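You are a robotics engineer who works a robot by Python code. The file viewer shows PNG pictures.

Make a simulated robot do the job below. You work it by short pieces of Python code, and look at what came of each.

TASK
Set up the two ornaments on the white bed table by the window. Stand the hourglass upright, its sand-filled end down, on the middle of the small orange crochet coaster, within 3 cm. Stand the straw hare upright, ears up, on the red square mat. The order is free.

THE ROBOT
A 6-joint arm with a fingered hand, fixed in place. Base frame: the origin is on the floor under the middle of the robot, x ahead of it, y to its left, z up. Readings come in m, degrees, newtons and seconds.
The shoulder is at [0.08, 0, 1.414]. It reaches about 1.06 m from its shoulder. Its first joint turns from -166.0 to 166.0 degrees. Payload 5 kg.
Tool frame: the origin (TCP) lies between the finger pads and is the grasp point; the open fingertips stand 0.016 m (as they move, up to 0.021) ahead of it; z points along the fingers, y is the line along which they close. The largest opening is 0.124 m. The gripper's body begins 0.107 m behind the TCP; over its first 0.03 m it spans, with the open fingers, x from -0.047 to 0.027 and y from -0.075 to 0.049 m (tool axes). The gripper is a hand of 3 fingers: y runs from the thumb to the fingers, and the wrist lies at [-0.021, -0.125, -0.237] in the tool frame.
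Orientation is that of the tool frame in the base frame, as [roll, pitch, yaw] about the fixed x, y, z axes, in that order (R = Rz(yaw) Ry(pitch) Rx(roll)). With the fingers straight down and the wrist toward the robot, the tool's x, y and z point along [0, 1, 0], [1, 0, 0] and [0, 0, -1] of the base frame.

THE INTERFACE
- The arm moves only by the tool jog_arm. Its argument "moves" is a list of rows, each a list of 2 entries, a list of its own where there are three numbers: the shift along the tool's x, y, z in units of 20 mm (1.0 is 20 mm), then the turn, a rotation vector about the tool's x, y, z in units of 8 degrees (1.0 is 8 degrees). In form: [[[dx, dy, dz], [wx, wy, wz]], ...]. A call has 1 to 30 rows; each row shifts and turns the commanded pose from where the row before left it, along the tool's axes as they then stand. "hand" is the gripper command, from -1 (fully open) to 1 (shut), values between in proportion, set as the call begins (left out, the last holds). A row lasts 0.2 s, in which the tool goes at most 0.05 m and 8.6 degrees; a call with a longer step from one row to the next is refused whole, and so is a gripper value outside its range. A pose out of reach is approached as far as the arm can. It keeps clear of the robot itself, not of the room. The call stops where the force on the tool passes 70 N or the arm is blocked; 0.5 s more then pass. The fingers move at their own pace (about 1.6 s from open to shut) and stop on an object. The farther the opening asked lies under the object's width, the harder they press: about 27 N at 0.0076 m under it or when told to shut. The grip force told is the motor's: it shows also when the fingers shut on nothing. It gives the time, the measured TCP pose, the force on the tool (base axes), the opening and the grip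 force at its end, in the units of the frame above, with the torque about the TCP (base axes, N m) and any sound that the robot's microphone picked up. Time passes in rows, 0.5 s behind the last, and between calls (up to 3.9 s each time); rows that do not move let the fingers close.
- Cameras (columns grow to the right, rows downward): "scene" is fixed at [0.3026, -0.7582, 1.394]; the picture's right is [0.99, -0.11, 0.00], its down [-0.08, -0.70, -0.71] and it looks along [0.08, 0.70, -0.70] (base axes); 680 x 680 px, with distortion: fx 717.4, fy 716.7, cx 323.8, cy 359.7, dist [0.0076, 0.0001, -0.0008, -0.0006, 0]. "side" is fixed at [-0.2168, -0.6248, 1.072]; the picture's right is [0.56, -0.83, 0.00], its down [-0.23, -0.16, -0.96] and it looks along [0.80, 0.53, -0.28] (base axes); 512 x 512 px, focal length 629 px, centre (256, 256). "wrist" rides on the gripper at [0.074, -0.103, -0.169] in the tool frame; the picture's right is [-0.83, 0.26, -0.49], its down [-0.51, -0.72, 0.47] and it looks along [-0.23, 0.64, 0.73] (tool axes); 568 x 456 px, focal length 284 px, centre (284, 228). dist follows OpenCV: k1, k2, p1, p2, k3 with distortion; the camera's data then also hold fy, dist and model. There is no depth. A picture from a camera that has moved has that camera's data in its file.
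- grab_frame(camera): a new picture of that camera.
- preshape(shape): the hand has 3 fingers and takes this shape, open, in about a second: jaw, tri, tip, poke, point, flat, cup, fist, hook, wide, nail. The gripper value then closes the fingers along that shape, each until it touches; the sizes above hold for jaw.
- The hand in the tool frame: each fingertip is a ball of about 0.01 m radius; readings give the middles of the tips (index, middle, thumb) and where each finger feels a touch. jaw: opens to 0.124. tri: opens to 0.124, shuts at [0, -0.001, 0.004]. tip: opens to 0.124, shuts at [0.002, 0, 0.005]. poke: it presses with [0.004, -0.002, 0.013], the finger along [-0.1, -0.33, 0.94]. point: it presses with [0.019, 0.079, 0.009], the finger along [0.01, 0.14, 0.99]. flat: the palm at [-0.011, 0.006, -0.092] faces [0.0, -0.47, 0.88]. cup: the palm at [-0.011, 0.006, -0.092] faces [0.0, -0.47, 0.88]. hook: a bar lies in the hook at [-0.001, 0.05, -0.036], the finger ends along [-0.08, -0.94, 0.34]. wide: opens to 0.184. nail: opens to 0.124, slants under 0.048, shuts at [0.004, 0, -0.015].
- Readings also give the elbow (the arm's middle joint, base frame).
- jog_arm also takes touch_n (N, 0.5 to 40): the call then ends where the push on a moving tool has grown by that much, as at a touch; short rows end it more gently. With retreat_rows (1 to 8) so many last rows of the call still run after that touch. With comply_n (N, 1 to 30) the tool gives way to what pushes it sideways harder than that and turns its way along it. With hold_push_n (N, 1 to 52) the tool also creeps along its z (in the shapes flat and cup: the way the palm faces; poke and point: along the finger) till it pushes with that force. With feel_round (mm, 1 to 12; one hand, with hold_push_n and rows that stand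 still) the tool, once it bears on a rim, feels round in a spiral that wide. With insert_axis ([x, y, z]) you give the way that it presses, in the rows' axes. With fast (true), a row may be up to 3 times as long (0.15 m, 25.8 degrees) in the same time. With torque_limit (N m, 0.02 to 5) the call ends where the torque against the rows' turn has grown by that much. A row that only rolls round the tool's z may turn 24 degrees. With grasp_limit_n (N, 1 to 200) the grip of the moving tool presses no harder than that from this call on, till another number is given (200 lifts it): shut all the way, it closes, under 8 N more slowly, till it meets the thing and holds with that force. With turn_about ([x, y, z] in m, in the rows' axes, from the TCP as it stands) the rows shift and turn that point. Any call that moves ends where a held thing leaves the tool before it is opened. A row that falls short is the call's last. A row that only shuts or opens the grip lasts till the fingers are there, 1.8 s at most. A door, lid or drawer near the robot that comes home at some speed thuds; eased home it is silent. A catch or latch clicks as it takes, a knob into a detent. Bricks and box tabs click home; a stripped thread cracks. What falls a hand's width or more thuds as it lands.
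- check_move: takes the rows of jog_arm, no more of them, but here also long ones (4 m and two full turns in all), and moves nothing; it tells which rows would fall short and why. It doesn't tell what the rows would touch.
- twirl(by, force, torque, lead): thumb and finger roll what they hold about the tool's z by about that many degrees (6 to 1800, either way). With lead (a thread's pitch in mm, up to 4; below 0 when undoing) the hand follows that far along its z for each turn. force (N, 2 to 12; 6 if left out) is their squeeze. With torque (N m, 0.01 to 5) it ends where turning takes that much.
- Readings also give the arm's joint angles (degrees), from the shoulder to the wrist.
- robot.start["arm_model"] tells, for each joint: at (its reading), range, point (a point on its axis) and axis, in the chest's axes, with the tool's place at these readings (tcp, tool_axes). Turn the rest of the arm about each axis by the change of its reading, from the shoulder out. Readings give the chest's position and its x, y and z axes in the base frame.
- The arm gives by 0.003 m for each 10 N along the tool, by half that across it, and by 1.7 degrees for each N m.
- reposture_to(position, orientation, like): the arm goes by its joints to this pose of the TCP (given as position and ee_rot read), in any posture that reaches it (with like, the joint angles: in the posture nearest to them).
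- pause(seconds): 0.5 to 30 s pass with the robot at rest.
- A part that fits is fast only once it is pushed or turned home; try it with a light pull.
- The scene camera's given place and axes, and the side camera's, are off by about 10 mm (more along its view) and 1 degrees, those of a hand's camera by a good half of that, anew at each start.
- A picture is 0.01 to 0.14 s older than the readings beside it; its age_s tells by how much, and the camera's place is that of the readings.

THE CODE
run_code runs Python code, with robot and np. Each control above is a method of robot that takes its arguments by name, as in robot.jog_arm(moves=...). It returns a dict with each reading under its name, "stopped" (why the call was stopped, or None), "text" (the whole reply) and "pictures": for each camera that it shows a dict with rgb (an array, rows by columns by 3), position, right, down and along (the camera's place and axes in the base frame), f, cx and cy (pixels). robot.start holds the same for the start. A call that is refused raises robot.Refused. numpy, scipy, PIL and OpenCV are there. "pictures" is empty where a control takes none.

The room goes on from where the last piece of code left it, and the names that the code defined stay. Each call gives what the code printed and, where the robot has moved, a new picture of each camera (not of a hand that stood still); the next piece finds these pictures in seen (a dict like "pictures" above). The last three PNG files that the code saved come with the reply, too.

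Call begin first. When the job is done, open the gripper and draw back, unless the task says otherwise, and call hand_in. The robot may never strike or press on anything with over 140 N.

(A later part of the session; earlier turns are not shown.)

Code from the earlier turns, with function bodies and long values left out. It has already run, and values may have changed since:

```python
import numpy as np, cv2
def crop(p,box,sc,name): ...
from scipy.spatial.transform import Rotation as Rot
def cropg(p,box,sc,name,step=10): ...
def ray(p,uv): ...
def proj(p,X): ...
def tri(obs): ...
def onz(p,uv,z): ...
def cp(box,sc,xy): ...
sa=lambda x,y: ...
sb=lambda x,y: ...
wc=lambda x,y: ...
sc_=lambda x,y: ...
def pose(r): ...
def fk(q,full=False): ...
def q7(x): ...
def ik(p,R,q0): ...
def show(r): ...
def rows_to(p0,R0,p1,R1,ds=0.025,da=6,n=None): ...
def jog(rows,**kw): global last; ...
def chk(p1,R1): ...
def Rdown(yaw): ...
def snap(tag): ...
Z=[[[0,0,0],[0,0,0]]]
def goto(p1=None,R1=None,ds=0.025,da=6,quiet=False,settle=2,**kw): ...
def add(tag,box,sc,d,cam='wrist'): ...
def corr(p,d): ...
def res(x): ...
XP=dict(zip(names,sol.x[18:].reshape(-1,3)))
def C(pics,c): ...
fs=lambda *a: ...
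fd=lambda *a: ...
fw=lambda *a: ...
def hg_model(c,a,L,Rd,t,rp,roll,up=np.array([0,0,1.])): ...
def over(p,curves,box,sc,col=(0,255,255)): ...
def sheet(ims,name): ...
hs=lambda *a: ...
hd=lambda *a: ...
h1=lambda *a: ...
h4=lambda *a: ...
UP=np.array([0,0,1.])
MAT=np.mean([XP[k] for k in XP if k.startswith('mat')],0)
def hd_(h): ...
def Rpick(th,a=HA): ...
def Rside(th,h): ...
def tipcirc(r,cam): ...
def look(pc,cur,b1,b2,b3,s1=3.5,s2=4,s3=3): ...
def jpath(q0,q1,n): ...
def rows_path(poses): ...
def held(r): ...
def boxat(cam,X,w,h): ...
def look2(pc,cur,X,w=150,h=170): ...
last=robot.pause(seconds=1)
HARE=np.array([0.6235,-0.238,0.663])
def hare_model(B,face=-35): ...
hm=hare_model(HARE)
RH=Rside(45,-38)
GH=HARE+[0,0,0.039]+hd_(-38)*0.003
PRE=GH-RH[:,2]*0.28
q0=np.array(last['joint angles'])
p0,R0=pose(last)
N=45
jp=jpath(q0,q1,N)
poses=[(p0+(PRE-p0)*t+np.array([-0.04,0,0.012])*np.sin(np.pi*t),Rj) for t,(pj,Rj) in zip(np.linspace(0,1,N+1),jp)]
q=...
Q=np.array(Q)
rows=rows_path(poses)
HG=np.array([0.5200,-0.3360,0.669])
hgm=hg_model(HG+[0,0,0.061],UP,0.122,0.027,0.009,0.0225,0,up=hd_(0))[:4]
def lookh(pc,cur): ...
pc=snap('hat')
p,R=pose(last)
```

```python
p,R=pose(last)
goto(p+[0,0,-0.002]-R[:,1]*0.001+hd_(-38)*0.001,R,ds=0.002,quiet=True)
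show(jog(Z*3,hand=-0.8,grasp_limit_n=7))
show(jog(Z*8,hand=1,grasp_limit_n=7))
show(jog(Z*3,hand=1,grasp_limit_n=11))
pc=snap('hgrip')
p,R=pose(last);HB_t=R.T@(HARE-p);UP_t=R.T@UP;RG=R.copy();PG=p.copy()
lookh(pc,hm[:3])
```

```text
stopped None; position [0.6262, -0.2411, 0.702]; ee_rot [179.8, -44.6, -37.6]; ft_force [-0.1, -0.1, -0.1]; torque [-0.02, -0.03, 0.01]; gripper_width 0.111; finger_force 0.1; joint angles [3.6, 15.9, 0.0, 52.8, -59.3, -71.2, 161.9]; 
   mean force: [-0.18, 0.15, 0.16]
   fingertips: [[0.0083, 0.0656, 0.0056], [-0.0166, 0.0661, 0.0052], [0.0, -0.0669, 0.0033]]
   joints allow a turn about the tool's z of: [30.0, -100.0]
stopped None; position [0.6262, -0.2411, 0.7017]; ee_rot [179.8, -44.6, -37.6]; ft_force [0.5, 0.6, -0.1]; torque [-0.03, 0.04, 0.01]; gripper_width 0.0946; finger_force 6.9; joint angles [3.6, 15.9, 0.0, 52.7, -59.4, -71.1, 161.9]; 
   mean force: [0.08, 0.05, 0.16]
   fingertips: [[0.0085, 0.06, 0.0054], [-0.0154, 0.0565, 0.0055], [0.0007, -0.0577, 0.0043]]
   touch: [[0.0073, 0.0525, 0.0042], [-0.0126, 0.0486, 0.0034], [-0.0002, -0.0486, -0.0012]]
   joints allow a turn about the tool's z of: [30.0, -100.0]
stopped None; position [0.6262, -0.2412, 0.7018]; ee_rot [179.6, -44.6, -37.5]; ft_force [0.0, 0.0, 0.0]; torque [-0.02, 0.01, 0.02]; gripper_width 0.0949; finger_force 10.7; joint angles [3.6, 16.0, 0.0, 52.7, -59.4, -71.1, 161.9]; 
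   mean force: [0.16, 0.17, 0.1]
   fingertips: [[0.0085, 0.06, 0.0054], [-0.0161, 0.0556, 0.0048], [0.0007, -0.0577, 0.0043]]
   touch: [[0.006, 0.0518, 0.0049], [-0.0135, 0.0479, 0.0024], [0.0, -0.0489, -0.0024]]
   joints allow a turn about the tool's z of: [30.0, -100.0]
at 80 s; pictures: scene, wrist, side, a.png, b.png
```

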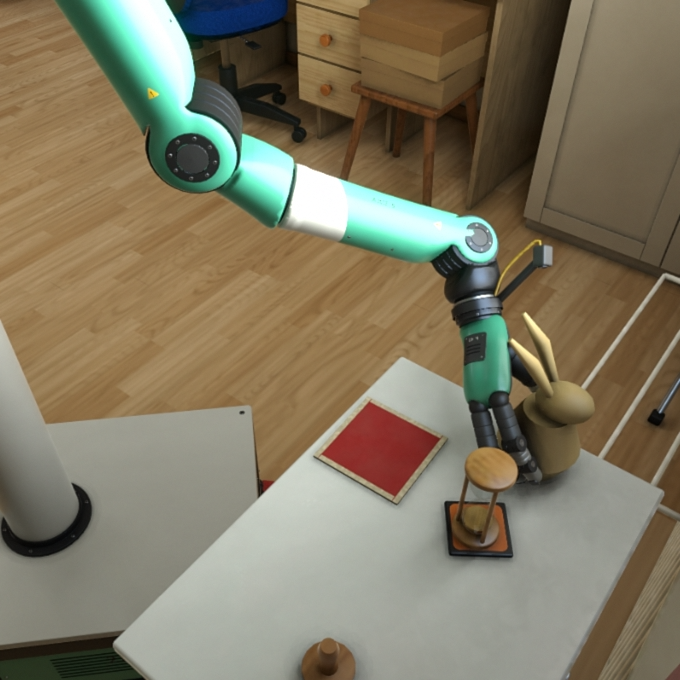

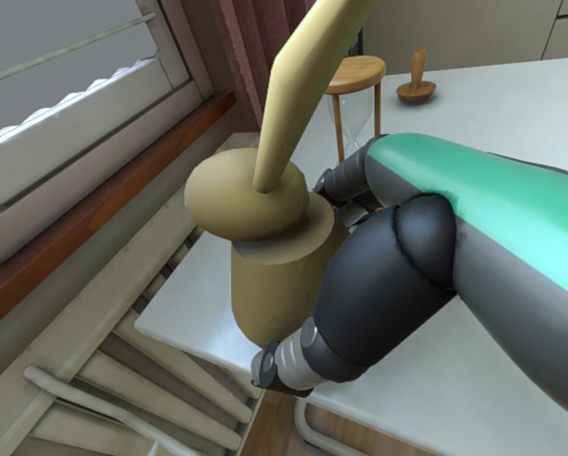

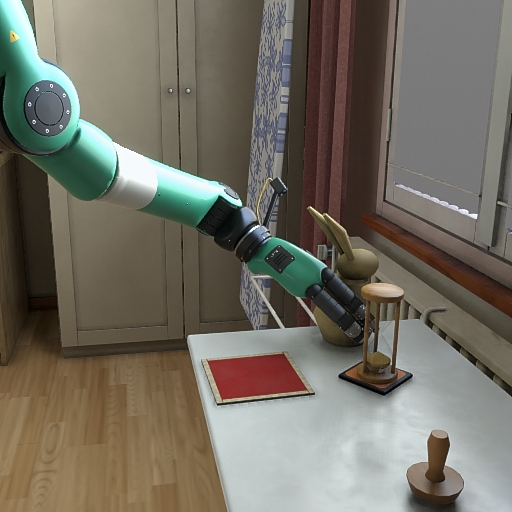

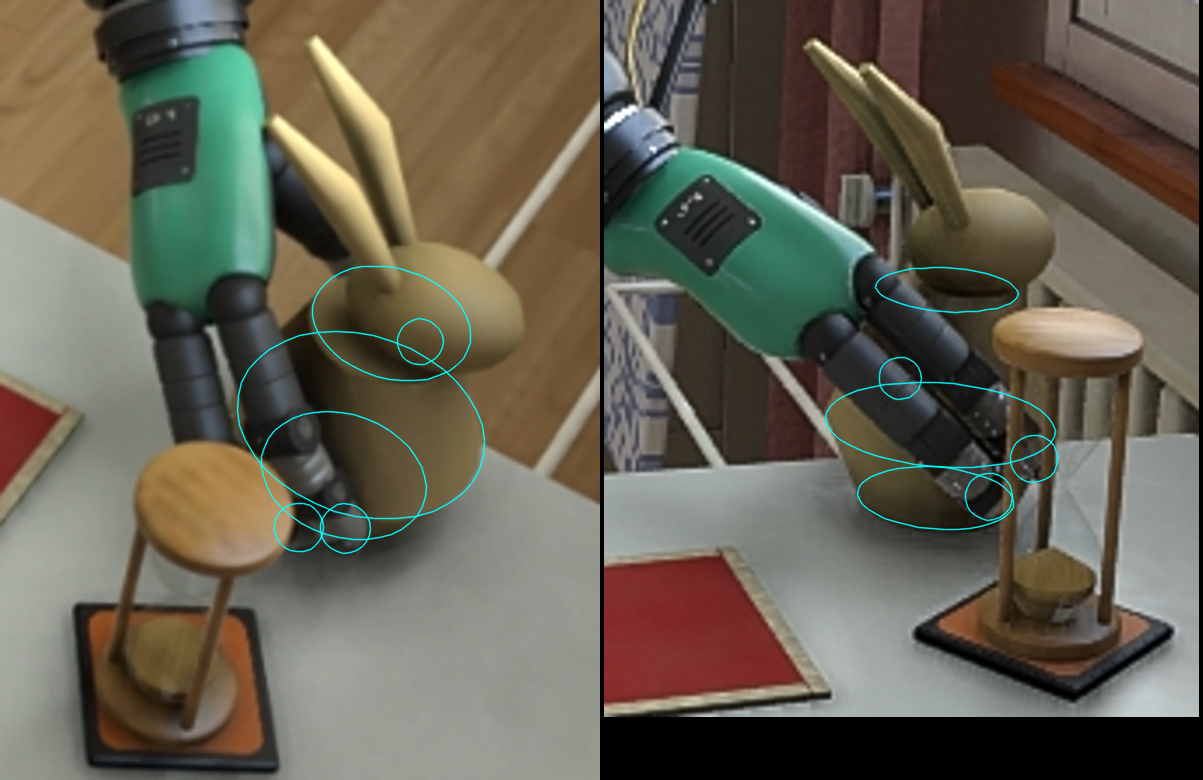

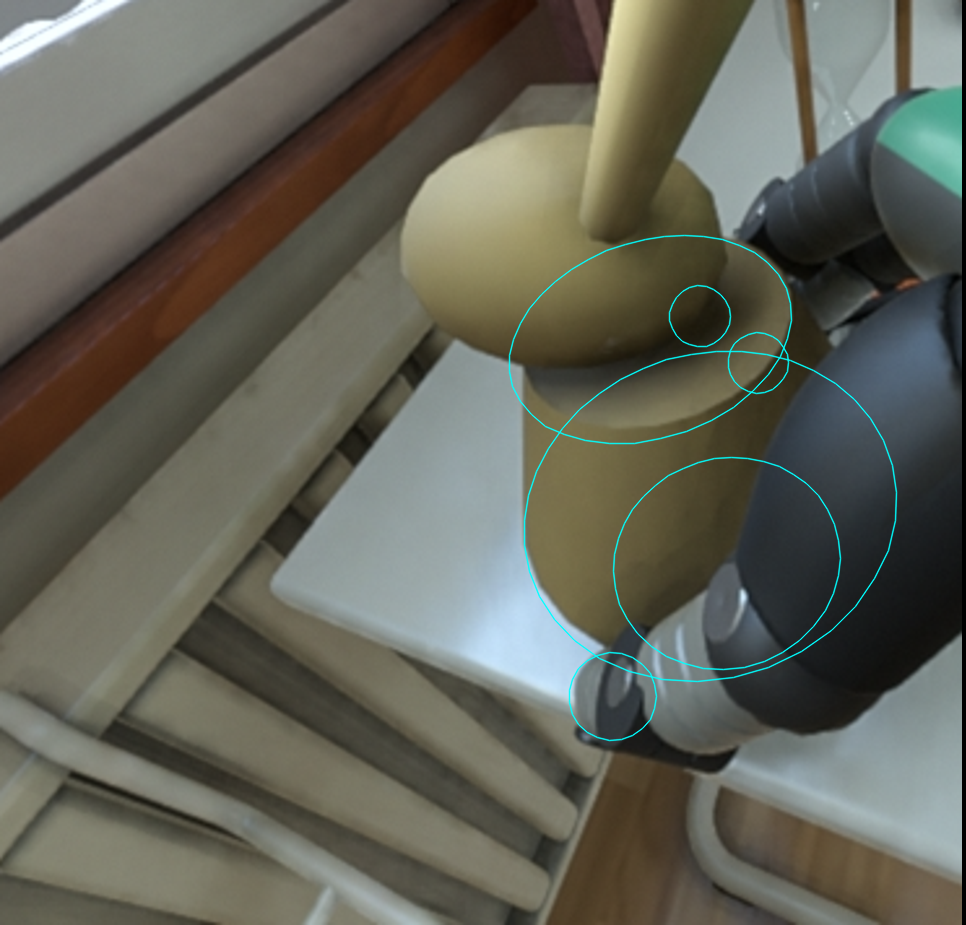

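```python
HB_t=RG.T@(HARE+RG[:,1]*0.003-PG)
goto(PG+[0,0,0.02],RG,ds=0.003,settle=5)
pc=snap('hlift')
def heldh(r):
    p,R=pose(r);return [(c-(HARE))@RG@R.T+p+R@HB_t for c in hare_model(HARE)[:3]]
lookh(pc,heldh(last))
```

```text
stopped None; position [0.6269, -0.2411, 0.7189]; ee_rot [179.8, -44.6, -37.6]; ft_force [-0.5, 0.1, -0.2]; torque [0.02, 0.01, 0.01]; gripper_width 0.0948; finger_force 11.1; joint angles [3.6, 14.4, 0.0, 58.2, -58.3, -73.1, 158.5]; 
   mean force: [0.12, 0.09, -0.56]
   fingertips: [[0.0082, 0.0586, 0.0054], [-0.0161, 0.0556, 0.0048], [0.0007, -0.0577, 0.0043]]
   touch: [[0.0065, 0.0521, 0.0056], [-0.0133, 0.0478, 0.003], [-0.0004, -0.0492, -0.0017]]
   joints allow a turn about the tool's z of: [30.0, -100.0]
at 82 s; pictures: scene, wrist, side, a.png, b.png
```

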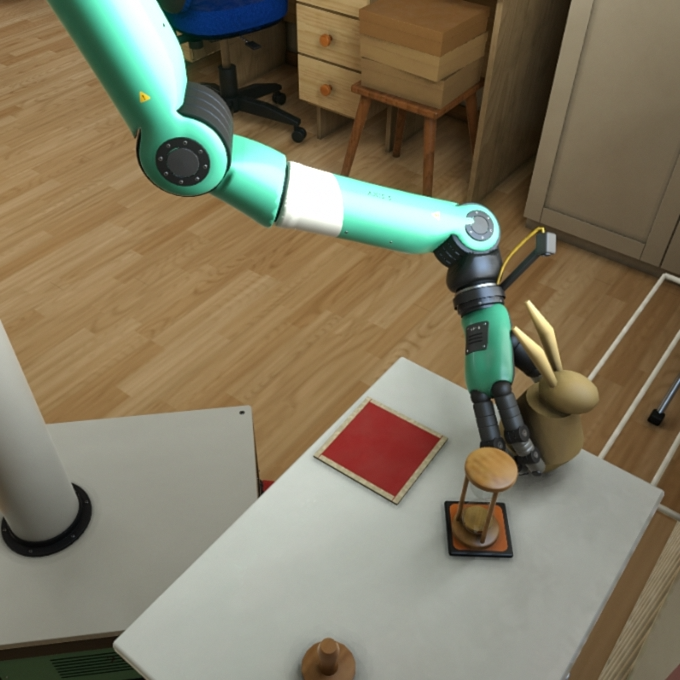

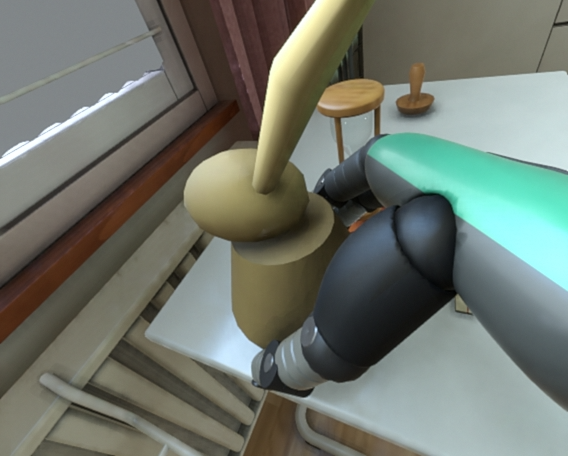

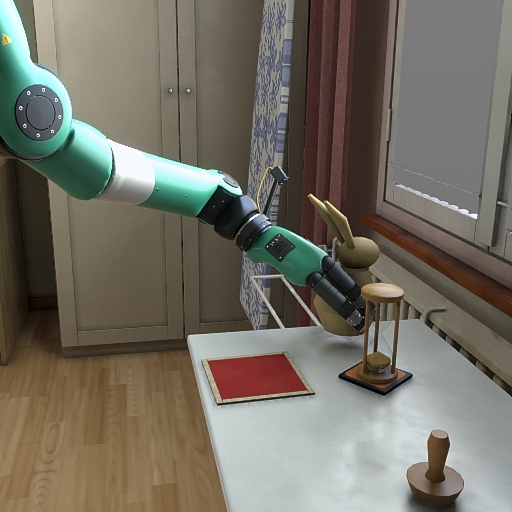

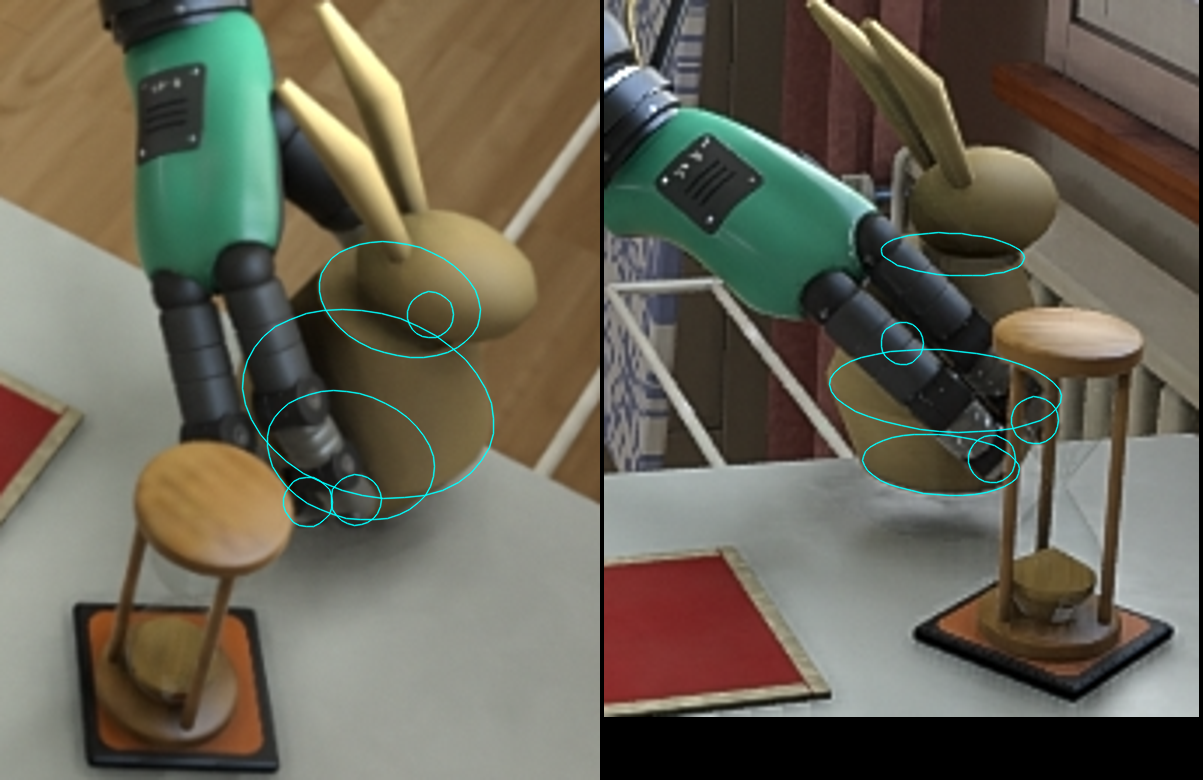

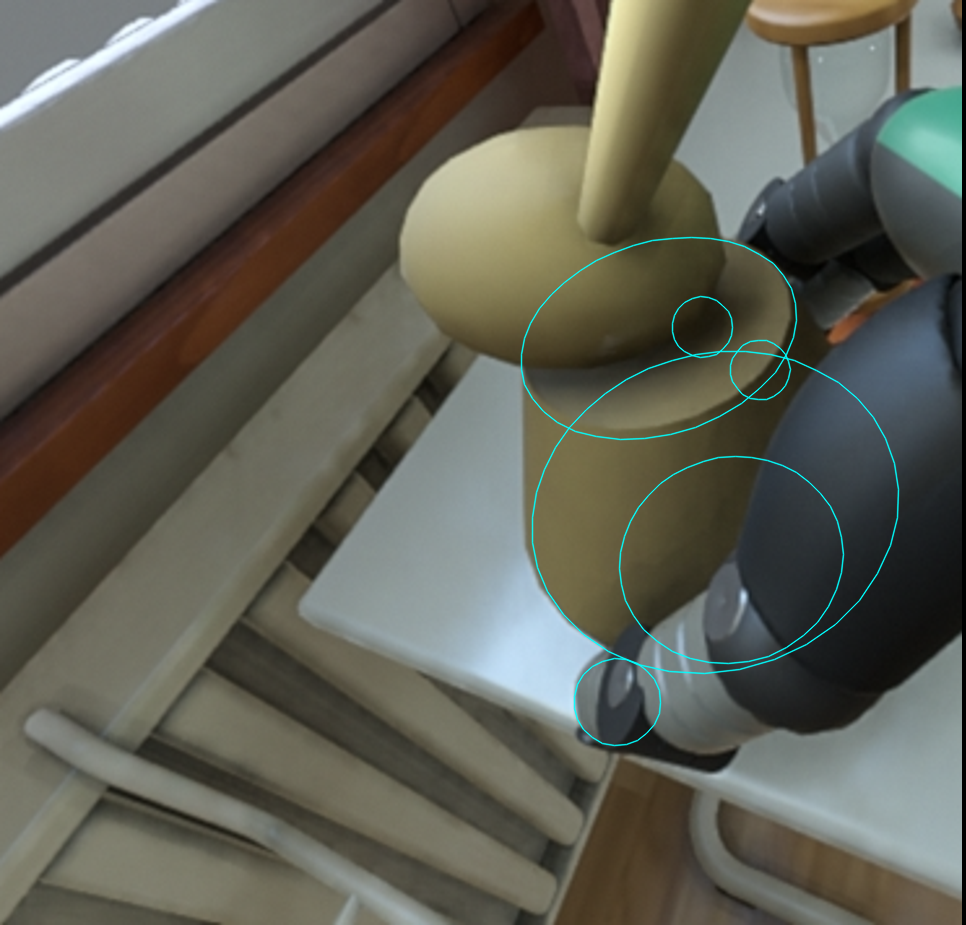

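```python
TM=MAT-RG@HB_t;print(MAT,TM)
W=PG-hd_(-38)*0.13+[0,0,0.03]
goto(W,RG,ds=0.008,settle=0)
if not last['stopped']: goto(TM+[0,0,0.025],RG,ds=0.008,settle=3)
pc=snap('habove')
p,R=pose(last);print('base',p+R@HB_t,last['elbow'])
def lookm(pc,cur):
    a_,b_,c_=C(pc,'scene'),C(pc,'side'),C(pc,'wrist')
    sheet([over(a_,cur,(290,260,490,520),3),over(b_,cur,(170,200,340,420),3.5)],'a.png')
lookm(pc,heldh(last))
```

```text
[ 0.4288 -0.1974  0.6656] [ 0.4333 -0.1982  0.7044]
stopped None; position [0.5255, -0.161, 0.7343]; ee_rot [179.9, -44.6, -37.8]; ft_force [-0.1, -0.1, 0.0]; torque [0.0, 0.0, 0.01]; gripper_width 0.0948; finger_force 11.3; joint angles [-7.5, -1.6, 0.0, 80.4, -55.7, -85.5, 159.2]; 
   fingertips: [[0.0082, 0.0586, 0.0054], [-0.0161, 0.0556, 0.0048], [0.0007, -0.0577, 0.0043]]
   touch: [[0.0061, 0.0523, 0.005], [-0.0129, 0.0476, 0.0038], [-0.0008, -0.0489, -0.0023]]
   joints allow a turn about the tool's z of: [20.0, -90.0]
stopped None; position [0.4315, -0.1986, 0.7293]; ee_rot [179.8, -44.6, -37.7]; ft_force [-0.1, 0.2, -1.0]; torque [0.0, 0.02, -0.02]; gripper_width 0.0947; finger_force 10.9; joint angles [-2.4, -14.5, 0.0, 91.9, -56.5, -80.6, 157.5]; 
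   mean force: [-0.28, 0.02, -0.41]
   fingertips: [[0.0082, 0.0586, 0.0054], [-0.0161, 0.0556, 0.0048], [0.0007, -0.0577, 0.0043]]
   touch: [[0.0062, 0.0513, 0.005], [-0.0127, 0.0484, 0.0032], [-0.0004, -0.0488, -0.0022]]
   joints allow a turn about the tool's z of: [30.0, -20.0]
base [ 0.427  -0.1977  0.6905] [0.0143, -0.0016, 1.0027]
at 90 s; pictures: scene, wrist, side, a.png
```

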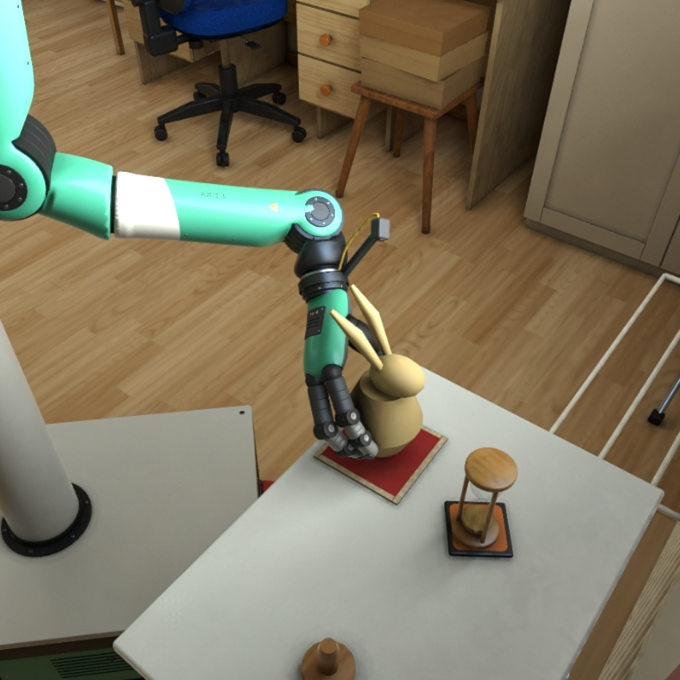

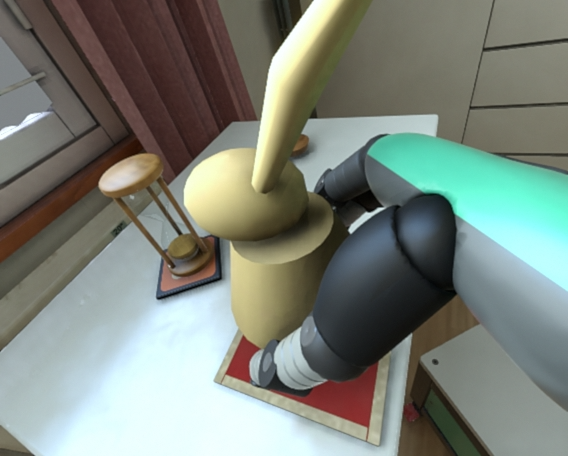

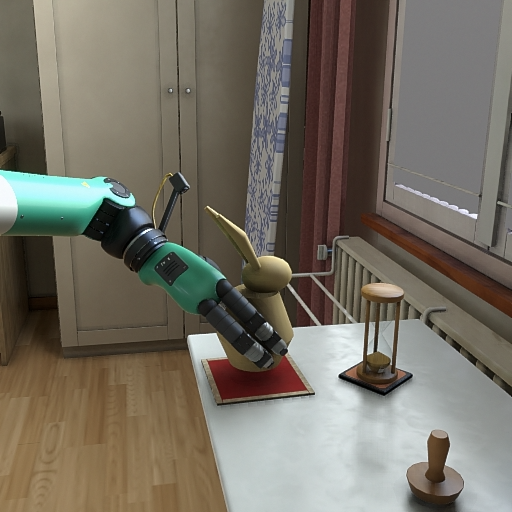

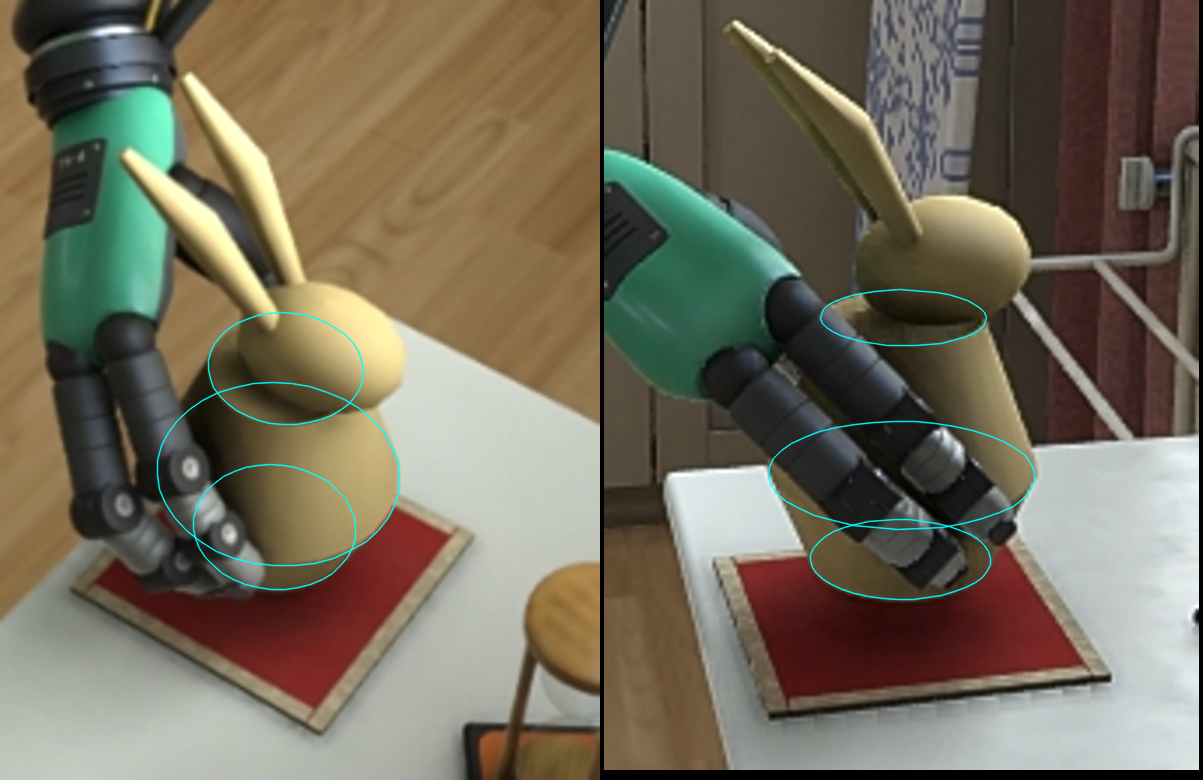

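```python
p,R=pose(last)
goto(p+[0.001,0,-0.017],R,ds=0.003,touch_n=3,settle=1)
p,R=pose(last)
if not last['stopped']: goto(p-[0,0,0.013],R,ds=0.0008,touch_n=2,settle=0)
last=robot.pause(seconds=1);show(last)
pc=snap('hdown')
p,R=pose(last);print('base',p+R@HB_t)
lookm(pc,heldh(last))
```

```text
stopped None; position [0.4331, -0.1985, 0.7123]; ee_rot [179.7, -44.6, -37.6]; ft_force [0.0, -0.5, -0.7]; torque [0.0, 0.02, 0.0]; gripper_width 0.0925; finger_force 11.4; joint angles [-2.3, -13.5, 0.0, 88.1, -57.0, -79.0, 159.8]; 
   fingertips: [[0.0082, 0.0586, 0.0054], [-0.0161, 0.0556, 0.0048], [-0.0001, -0.0567, 0.0032]]
   touch: [[0.0061, 0.0513, 0.0055], [-0.0122, 0.0483, 0.0028], [-0.001, -0.0487, -0.0021]]
   joints allow a turn about the tool's z of: [30.0, -30.0]
stopped stopped in row 12: the force on the tool changed by as much as was asked; the commanded pose now lies on the row's line, as far along as the tool got; position [0.4328, -0.1965, 0.7053]; ee_rot [179.7, -44.4, -37.6]; ft_force [-0.5, 0.4, 0.8]; torque [-0.05, 0.03, -0.02]; gripper_width 0.0935; finger_force 10.6; joint angles [-2.6, -13.1, 0.0, 86.7, -57.1, -78.8, 160.8]; 
   fingertips: [[0.0082, 0.0586, 0.0054], [-0.0155, 0.0547, 0.0049], [-0.0001, -0.0568, 0.0038]]
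   touch: [[0.0058, 0.0515, 0.0051], [-0.0125, 0.0481, 0.0026], [0.0001, -0.0489, -0.0019]]
   joints allow a turn about the tool's z of: [30.0, -30.0]
   stopped in row 12: the force on the tool changed by as much as was asked; the commanded pose now lies on the row's line, as far along as the tool got
stopped None; position [0.4326, -0.1983, 0.7045]; ee_rot [179.7, -44.4, -37.6]; ft_force [0.4, 0.3, 1.5]; torque [-0.08, -0.02, 0.02]; gripper_width 0.0935; finger_force 11.0; joint angles [-2.4, -13.2, 0.0, 86.8, -57.1, -78.6, 160.7]; 
   mean force: [0.33, 0.01, 0.56]
   fingertips: [[0.0082, 0.0586, 0.0054], [-0.0155, 0.0547, 0.0049], [-0.0001, -0.0568, 0.0038]]
   touch: [[0.0066, 0.0517, 0.0045], [-0.0131, 0.0482, 0.0031], [-0.0006, -0.0493, -0.0022]]
base [ 0.428  -0.1973  0.6657]
at 95 s; pictures: scene, wrist, side, a.png
```

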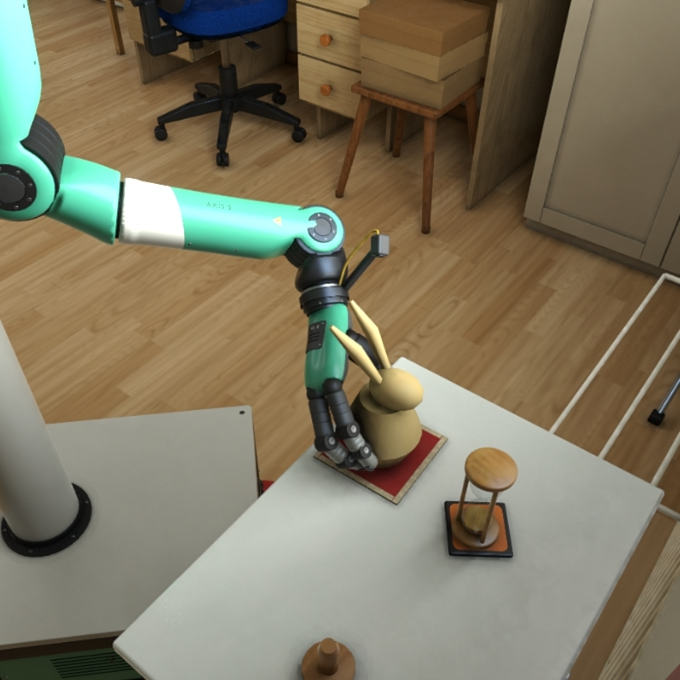

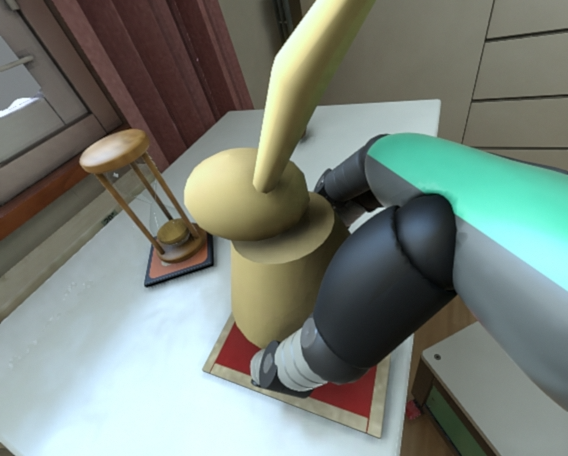

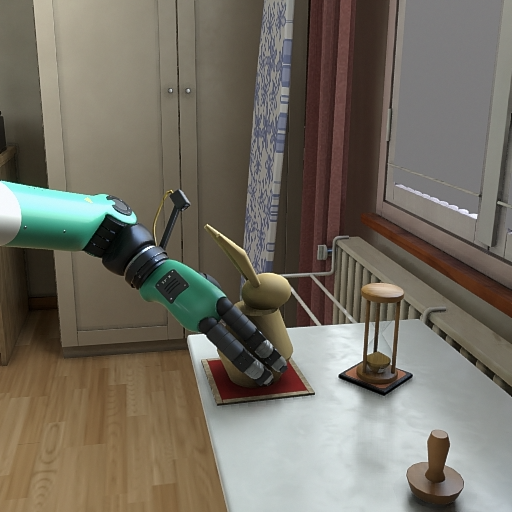

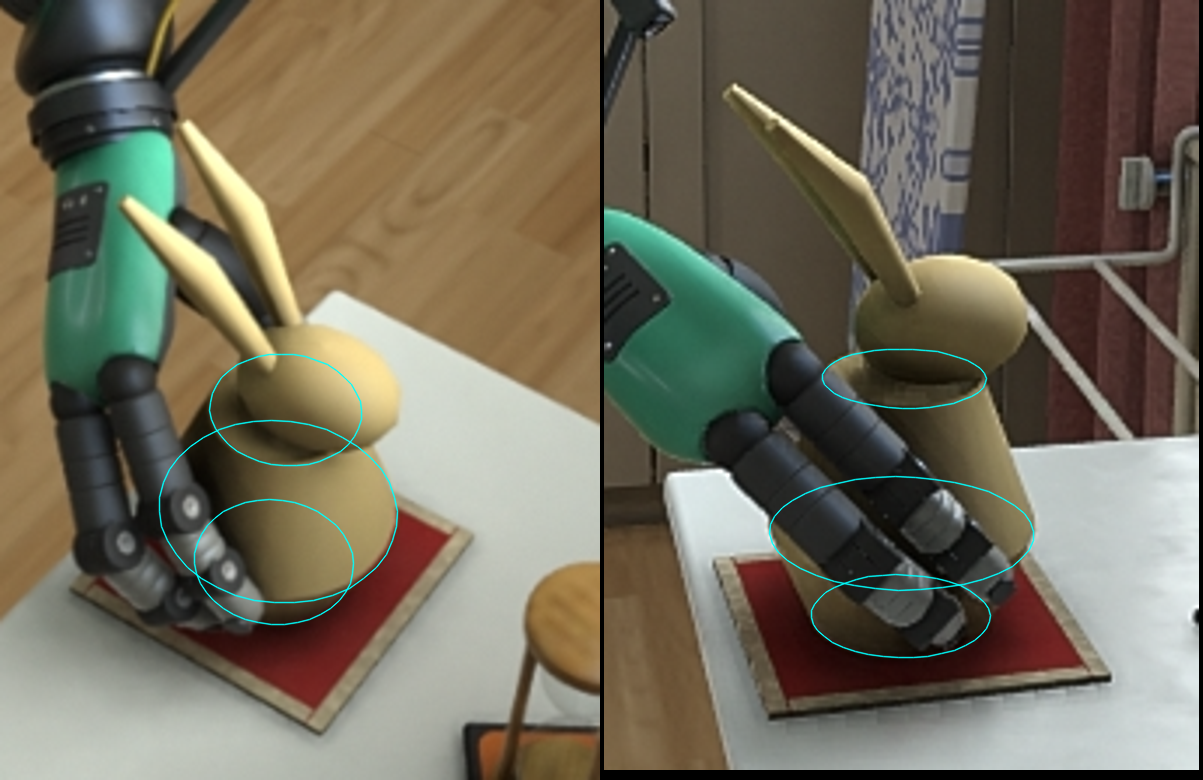

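```python
for h in (-0.58,-0.7,-0.85,-1):
    r=jog(Z*2,hand=h);print(h,r['gripper_width'],r['finger_force'],r['ft_force'],r.get('touch'),r['stopped'])
pc=snap('hopen')
p,R=pose(last);q=last['joint angles']
for d in (0.04,0.08,0.12,0.16):
    q,e=ik(p-R[:,2]*d,R,q);print(d,q.round(0),round(e,4),fk(q,True)[2][3])
for v in ([0,0.05,0.0],[0,0.1,0.02],[0.03,0.15,0.04]):
    q,e=ik(p-R[:,2]*0.11+v,R,q);print(v,q.round(0),round(e,4),fk(q,True)[2][3])
print(chk(p-R[:,2]*0.12,R))
```

```text
-0.58 0.0953 0.0 [0.7, 0.3, 0.6] [None, None, [0.0004, -0.049, -0.0023]] None
-0.7 0.1038 0.1 [0.7, -0.5, 0.5] None None
-0.85 0.1125 0.0 [0.4, 1.0, 0.6] None None
-1 0.1174 0.0 [-0.2, -0.4, 0.1] None None
0.04 [ -6. -17.   0.  95. -56. -84. 159.] 0.0 [-0.0049 -0.0084  1.0048]
0.08 [-11. -21.   0. 102. -55. -90. 159.] 0.0 [-0.0295 -0.0198  1.0111]
0.12 [-16. -24.   0. 109. -54. -96. 159.] 0.0 [-0.0489 -0.0359  1.018 ]
0.16 [ -22.  -27.    0.  115.  -54. -103.  160.] 0.0 [-0.062  -0.0563  1.0249]
[0, 0.05, 0.0] [ -26.  -21.    0.  106.  -52. -104.  165.] 0.0 [-0.0215 -0.0477  1.0114]
[0, 0.1, 0.02] [ -35.  -18.    0.  107.  -51. -113.  168.] 0.0 [ 0.005  -0.0514  1.0061]
[0.03, 0.15, 0.04] [ -40.  -14.    0.  107.  -51. -115.  167.] 0.0853 [ 0.0327 -0.0377  1.0005]
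would fall short: row 9, 10, 11, 12, 13, 14, 15, 16, 17, 18, 19, 20 (row 9: the arm would meet the robot's body; short by 0.006 m and 0.0 degrees; no clear posture reaches the last pose from here; it does with the tool turned by [-8.0, 7.0, -11.0] degrees about the base axes)
fingertips at the last pose, as now bent (base frame): [[0.33, -0.209, 0.794], [0.317, -0.198, 0.776], [0.412, -0.091, 0.789]]
at 104 s; pictures: scene, wrist, side
```

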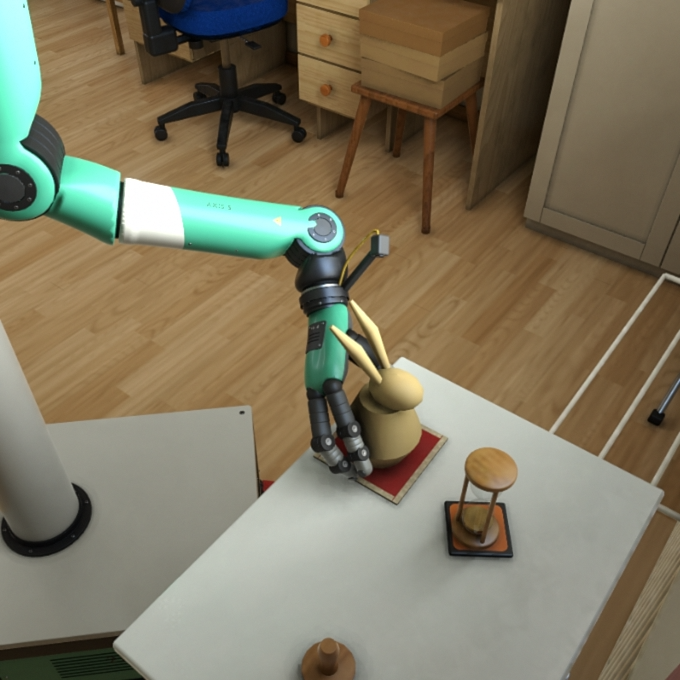

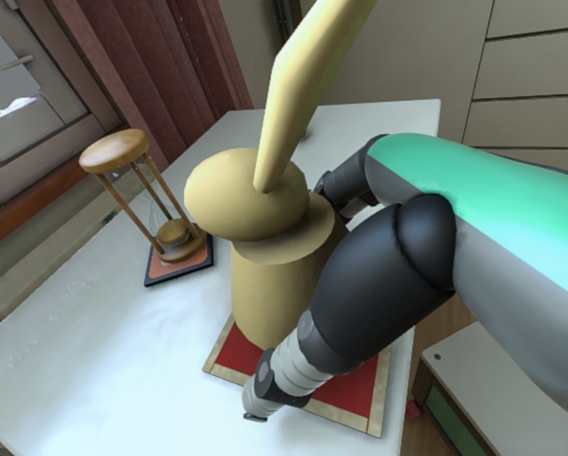

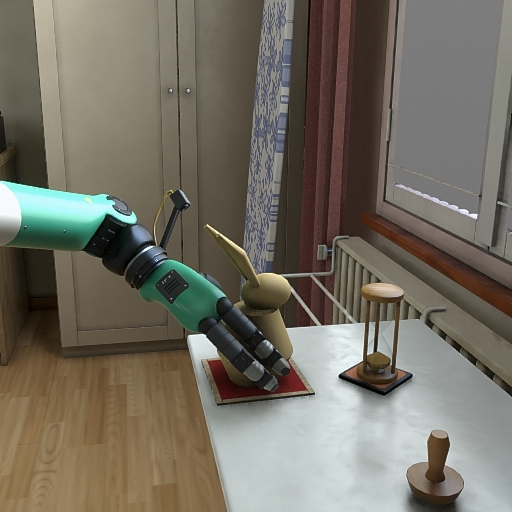

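```python
from scipy.optimize import minimize
def chain(P,r,n=3):
    P=np.array(P);out=[]
    for i in range(len(P)-1):
        for t in np.linspace(0,1,n,endpoint=False): out.append(np.r_[P[i]+(P[i+1]-P[i])*t,r[i]+(r[i+1]-r[i])*t])
    out.append(np.r_[P[-1],r[-1]]);return out
HS=np.array(chain([(0.009,0.071,0.004),(0.012,0.079,-0.02),(0.014,0.076,-0.045),(0.012,0.05,-0.087)],[.01,.012,.013,.013])+
 chain([(-0.016,0.072,0.005),(-0.02,0.079,-0.02),(-0.024,0.076,-0.045),(-0.02,0.05,-0.087)],[.01,.012,.013,.013])+
 chain([(0,-0.072,0.002),(0,-0.066,-0.022),(0,-0.06,-0.048),(0,-0.04,-0.1)],[.01,.013,.015,.018])+
 chain([(-.005,0.025,-0.11),(-.01,-0.045,-0.155),(-.015,-0.085,-0.185),(-.021,-.125,-.237)],[.032,.035,.042,.055])+
 chain([(0.02,-.1,-.2),(0.074,-0.103,-0.169)],[.01,.025]))
HB=np.array([0.428,-0.1973,0.6657]);sh=HB-HARE
n_=hd_(-35);m_=hd_(55)
ears=np.array(sum([chain([HB+[0,0,.138]+n_*0.003+m_*sg*.01,XP[k]+sh],[.009,.007],8) for k,sg in(('ear1',1),('ear2',-1))],[]))
head=np.array([np.r_[HB+n_*a+[0,0,.12],r] for a,r in((0.004,.024),(0.015,.027),(0.026,.024))])
OB=np.vstack([ears,head,[np.r_[HG+[0,0,z],.035] for z in(.02,.06,.10)]])
prof=np.array([[0.035,0],[0.051,0.036],[0.031,0.099],[0,0.099]])
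def clear(p,R):
    X=p+HS[:,:3]@R.T;r=HS[:,3]
    d1=(np.linalg.norm(X[:,None]-OB[None,:,:3],axis=2)-OB[None,:,3]).min(1)-r
    Y=np.c_[np.linalg.norm(X[:,:2]-HB[:2],axis=1),X[:,2]-HB[2]];d2=[]
    for a,b in zip(prof[:-1],prof[1:]):
        t=np.clip((Y-a)@(b-a)/((b-a)@(b-a)),0,1);d2.append(np.linalg.norm(Y-a-t[:,None]*(b-a),axis=1))
    return d1,np.min(d2,0)-r,X[:,2]-r-0.666
last=robot.pause(seconds=0.5);print(last['gripper_width'])
p0,R0=pose(last);qs,e=ik(p0,R0,last['joint angles'])
print([c.min().round(4) for c in clear(p0,R0)],fk(qs,True)[2][3])
def evalpose(p,R,q):
    q,e=ik(p,R,q);J=fk(q,True)[2]
    return q,e,J[3],[c.min().round(4) for c in clear(p,R)]
for th1,h1_,d,dz in ((35,-42,0.09,0),(30,-40,0.09,0),(30,-45,0.09,0.0),(35,-50,0.09,0),(30,-38,0.1,-0.01)):
    print(th1,h1_)
    Rb=Rside(th1,h1_);pb=p0-R0[:,2]*d+[0,0,dz];q=qs
    for t in (0.25,.5,.75,1):
        Rt=R0@Rot.from_rotvec(Rot.from_matrix(R0.T@Rb).as_rotvec()*t).as_matrix()
        q,e,el,c=evalpose(p0+(pb-p0)*t,Rt,q);print('  ',q.round(0),round(e,3),el,np.array(c))
```

```text
0.1174
[np.float64(0.0278), np.float64(0.0095), np.float64(0.0136)] [ 0.0242 -0.0016  0.9998]
35 -42
   [ -4. -15.   0.  92. -54. -83. 157.] 0.0 [ 0.0127 -0.0036  1.0015] [0.0338 0.0125 0.0299]
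   [ -5. -16.   0.  97. -52. -88. 154.] 0.0 [ 0.0032 -0.0059  1.0032] [0.0312 0.0215 0.0463]
   [ -6. -17.   0. 101. -50. -93. 151.] 0.0 [-0.0046 -0.0085  1.0047] [0.0301 0.0325 0.0627]
   [ -7. -18.   0. 106. -48. -97. 149.] 0.0 [-0.0107 -0.0111  1.0061] [0.0341 0.0462 0.0792]
30 -40
   [ -3. -15.   0.  93. -53. -83. 155.] 0.0 [ 0.0123 -0.003   1.0016] [0.0313 0.0125 0.0301]
   [ -4. -16.   0.  98. -50. -88. 150.] 0.0 [ 0.0031 -0.0044  1.0032] [0.0255 0.021  0.0467]
   [ -4. -17.   0. 103. -48. -93. 146.] 0.0 [-0.0037 -0.0057  1.0045] [0.0223 0.0313 0.0634]
   [ -5. -18.   0. 107. -46. -98. 142.] 0.0 [-0.0084 -0.0068  1.0055] [0.0242 0.0443 0.0802]
30 -45
   [ -3. -14.   0.  92. -53. -84. 156.] 0.0 [ 0.0163 -0.0029  1.0009] [0.0312 0.0127 0.03  ]
   [ -4. -15.   0.  97. -50. -90. 152.] 0.0 [ 0.0111 -0.0041  1.0018] [0.0248 0.022  0.0465]
   [ -4. -15.   0. 102. -47. -96. 148.] 0.0 [ 0.0082 -0.005   1.0023] [0.0236 0.0337 0.0632]
   [  -5.  -15.    0.  106.  -45. -102.  145.] 0.0 [ 0.0074 -0.0055  1.0024] [0.0267 0.045  0.0802]
35 -50
   [ -4. -14.   0.  91. -54. -85. 158.] 0.0 [ 0.0194 -0.0034  1.0005] [0.034  0.0128 0.0297]
   [ -5. -14.   0.  95. -51. -91. 156.] 0.0 [ 0.0166 -0.0051  1.0009] [0.0301 0.0233 0.0461]
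   [ -6. -14.   0.  99. -49. -98. 155.] 0.0 [ 0.0155 -0.0064  1.0011] [0.0297 0.0316 0.0626]
   [  -7.  -14.    0.  103.  -47. -104.  154.] 0.0 [ 0.0159 -0.0074  1.001 ] [0.0354 0.0409 0.0792]
30 -38
   [ -3. -15.   0.  93. -53. -83. 155.] 0.0 [ 0.0097 -0.0033  1.002 ] [0.0329 0.0128 0.0295]
   [ -4. -17.   0.  98. -51. -87. 150.] 0.0 [-0.0022 -0.0053  1.0042] [0.0295 0.021  0.0454]
   [ -5. -18.   0. 103. -48. -92. 146.] 0.0 [-0.0117 -0.0073  1.0062] [0.0271 0.032  0.0613]
   [ -6. -19.   0. 108. -46. -96. 142.] 0.0 [-0.0191 -0.0093  1.008 ] [0.0306 0.0458 0.0773]
at 106 s; pictures: scene, wrist, side
```

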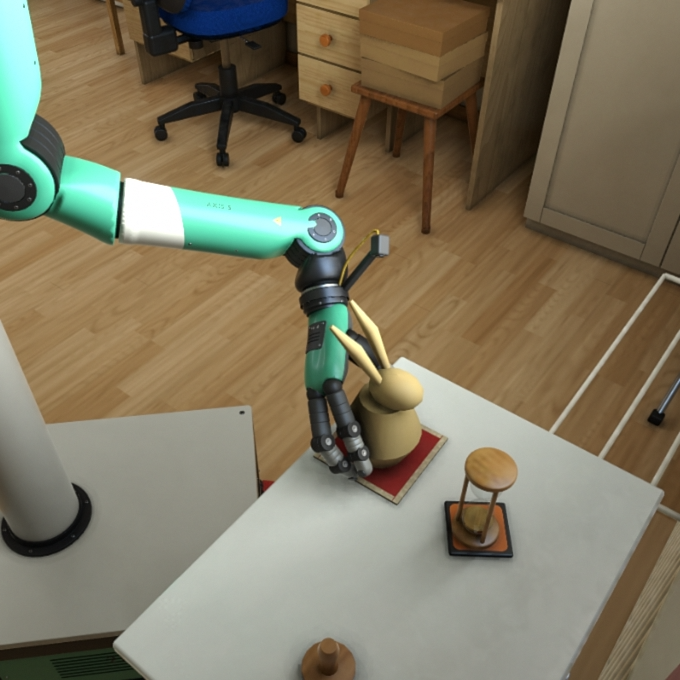

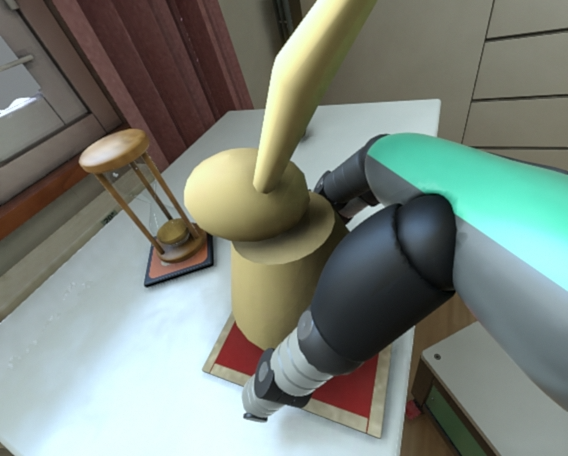

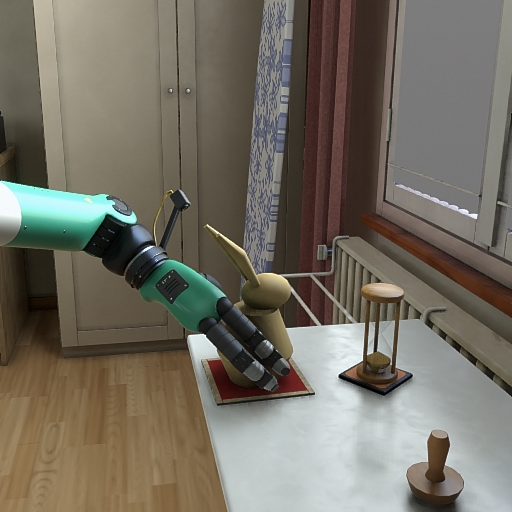

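```python
Rb=Rside(35,-50);pb=p0-R0[:,2]*0.10
rowsA=rows_to(p0,R0,pb,Rb,n=20)
qb,e=ik(pb,Rb,qs);print(qb,fk(qb,True)[2][3],np.array([c.min() for c in clear(pb,Rb)]))
qc=qb+np.array([-30,2,0,0,3,10,-12])
jp=jpath(qb,qc,20)
for i,(pp,RR) in enumerate(jp):
    if i%2==0: print(i,pp,np.array([c.min() for c in clear(pp,RR)]),fk(qb+(qc-qb)*i/20,True)[2][3])
print(robot.check_move(moves=rowsA)['text'])
print(robot.check_move(moves=rows_to(p0,R0,pb,Rb,n=10)+rows_path(jp))['text'])
```

```text
[  -8.1135  -15.0451    0.      104.3576  -47.0724 -105.133   153.8323] [ 0.0104 -0.0092  1.002 ] [0.0392 0.0467 0.0864]
0 [ 0.3774 -0.1553  0.7756] [0.0392 0.0467 0.0864] [ 0.0104 -0.0092  1.002 ]
2 [ 0.3916 -0.1368  0.7746] [0.0372 0.0404 0.0849] [ 0.0124 -0.0125  1.0017]
4 [ 0.4047 -0.1172  0.7736] [0.0365 0.026  0.0836] [ 0.0146 -0.0156  1.0015]
6 [ 0.4165 -0.0965  0.7727] [0.0308 0.0197 0.0823] [ 0.0169 -0.0186  1.0013]
8 [ 0.427  -0.0748  0.772 ] [0.0341 0.0241 0.0812] [ 0.0194 -0.0213  1.001 ]
10 [ 0.4361 -0.0523  0.7713] [0.0397 0.0376 0.0802] [ 0.0219 -0.0239  1.0008]
12 [ 0.4438 -0.0289  0.7708] [0.053  0.0565 0.0792] [ 0.0246 -0.0262  1.0006]
14 [ 0.4499 -0.0049  0.7704] [0.0713 0.0774 0.0784] [ 0.0273 -0.0283  1.0004]
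16 [0.4544 0.0197 0.7701] [0.0922 0.0989 0.0777] [ 0.0301 -0.0302  1.0002]
18 [0.4573 0.0448 0.7699] [0.1142 0.1214 0.0772] [ 0.033  -0.0319  1.    ]
20 [0.4585 0.0703 0.7698] [0.137  0.1425 0.0767] [ 0.0359 -0.0334  0.9998]
every row is in reach
fingertips at the last pose, as now bent (base frame): [[0.329, -0.209, 0.778], [0.316, -0.194, 0.763], [0.433, -0.11, 0.775]]
every row is in reach
fingertips at the last pose, as now bent (base frame): [[0.463, -0.001, 0.767], [0.442, 0.001, 0.753], [0.466, 0.142, 0.772]]
at 108 s; pictures: scene, wrist, side
```

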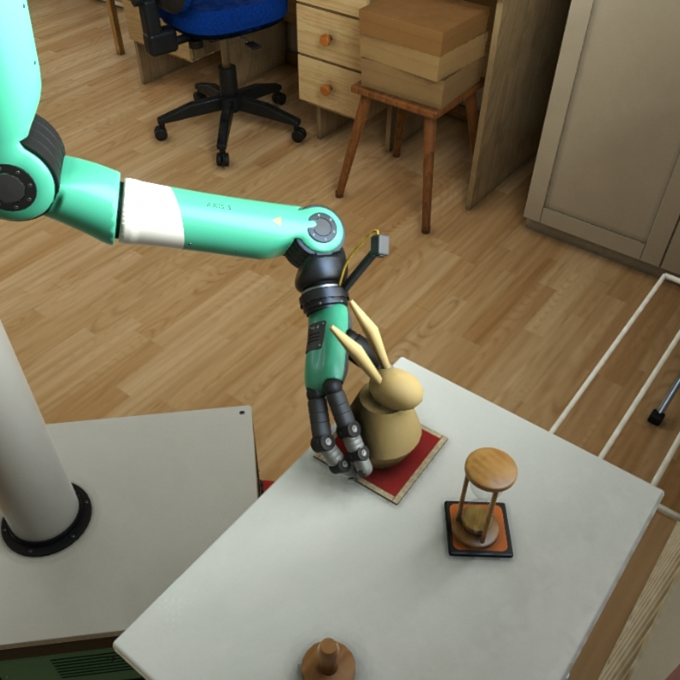

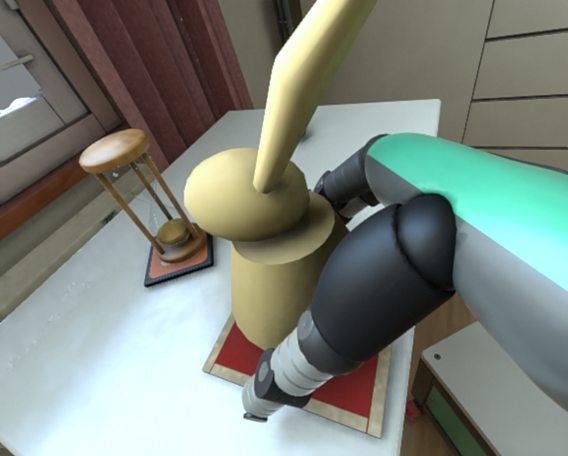

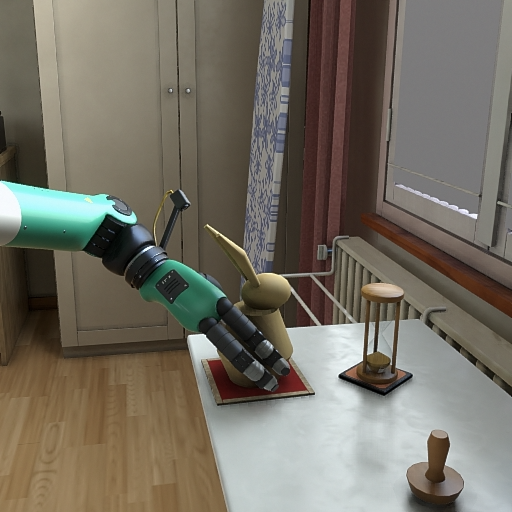

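```python
show(jog(rowsA+Z*2,hand=-1,touch_n=3))
pc=snap('hback')
p1,R1=pose(last);qb,e=ik(p1,R1,last['joint angles'])
best=[]
for d2 in (-1,0):
  for d4 in (0,3,6):
    for d5 in (0,-4,-7):
      for d6 in (-10,0,10):
        for d3 in (-6,0,6):
          dq=np.array([-30,d2,0,d4,d3,d5,d6])
          f=lambda t:qb+np.r_[dq[0]*t,dq[1:]*min(1,t*4)]
          c=[min(x.min() for x in clear(*fk(f(t)))[:2]) for t in np.linspace(0.05,0.6,12)]
          best.append((round(min(c),4),tuple(dq)))
best.sort(reverse=True);print([(b[0],[int(x) for x in b[1]]) for b in best[:8]])
```

```text
stopped None; position [0.3776, -0.1549, 0.7768]; ee_rot [-179.9, -35.4, -49.9]; ft_force [-0.2, -0.2, -0.2]; torque [-0.02, -0.01, -0.04]; gripper_width 0.1174; finger_force 0.1; joint angles [-8.4, -15.3, 0.0, 104.5, -47.2, -105.0, 154.2]; 
   mean force: [-0.37, 0.15, -0.12]
   fingertips: [[0.0086, 0.0714, 0.0041], [-0.0158, 0.0713, 0.0049], [-0.0001, -0.0719, 0.0015]]
   joints allow a turn about the tool's z of: [30.0, -10.0]
[(np.float64(0.0503), [-30, -1, 0, 0, 6, -7, 0]), (np.float64(0.0492), [-30, -1, 0, 0, 6, -7, 10]), (np.float64(0.0491), [-30, 0, 0, 0, 6, -7, 0]), (np.float64(0.0491), [-30, -1, 0, 0, 6, -4, 10]), (np.float64(0.0489), [-30, -1, 0, 0, 6, -4, 0]), (np.float64(0.0487), [-30, 0, 0, 0, 6, -7, 10]), (np.float64(0.0486), [-30, 0, 0, 0, 6, -4, 10]), (np.float64(0.0486), [-30, -1, 0, 0, 6, -7, -10])]
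at 115 s; pictures: scene, wrist, side
```

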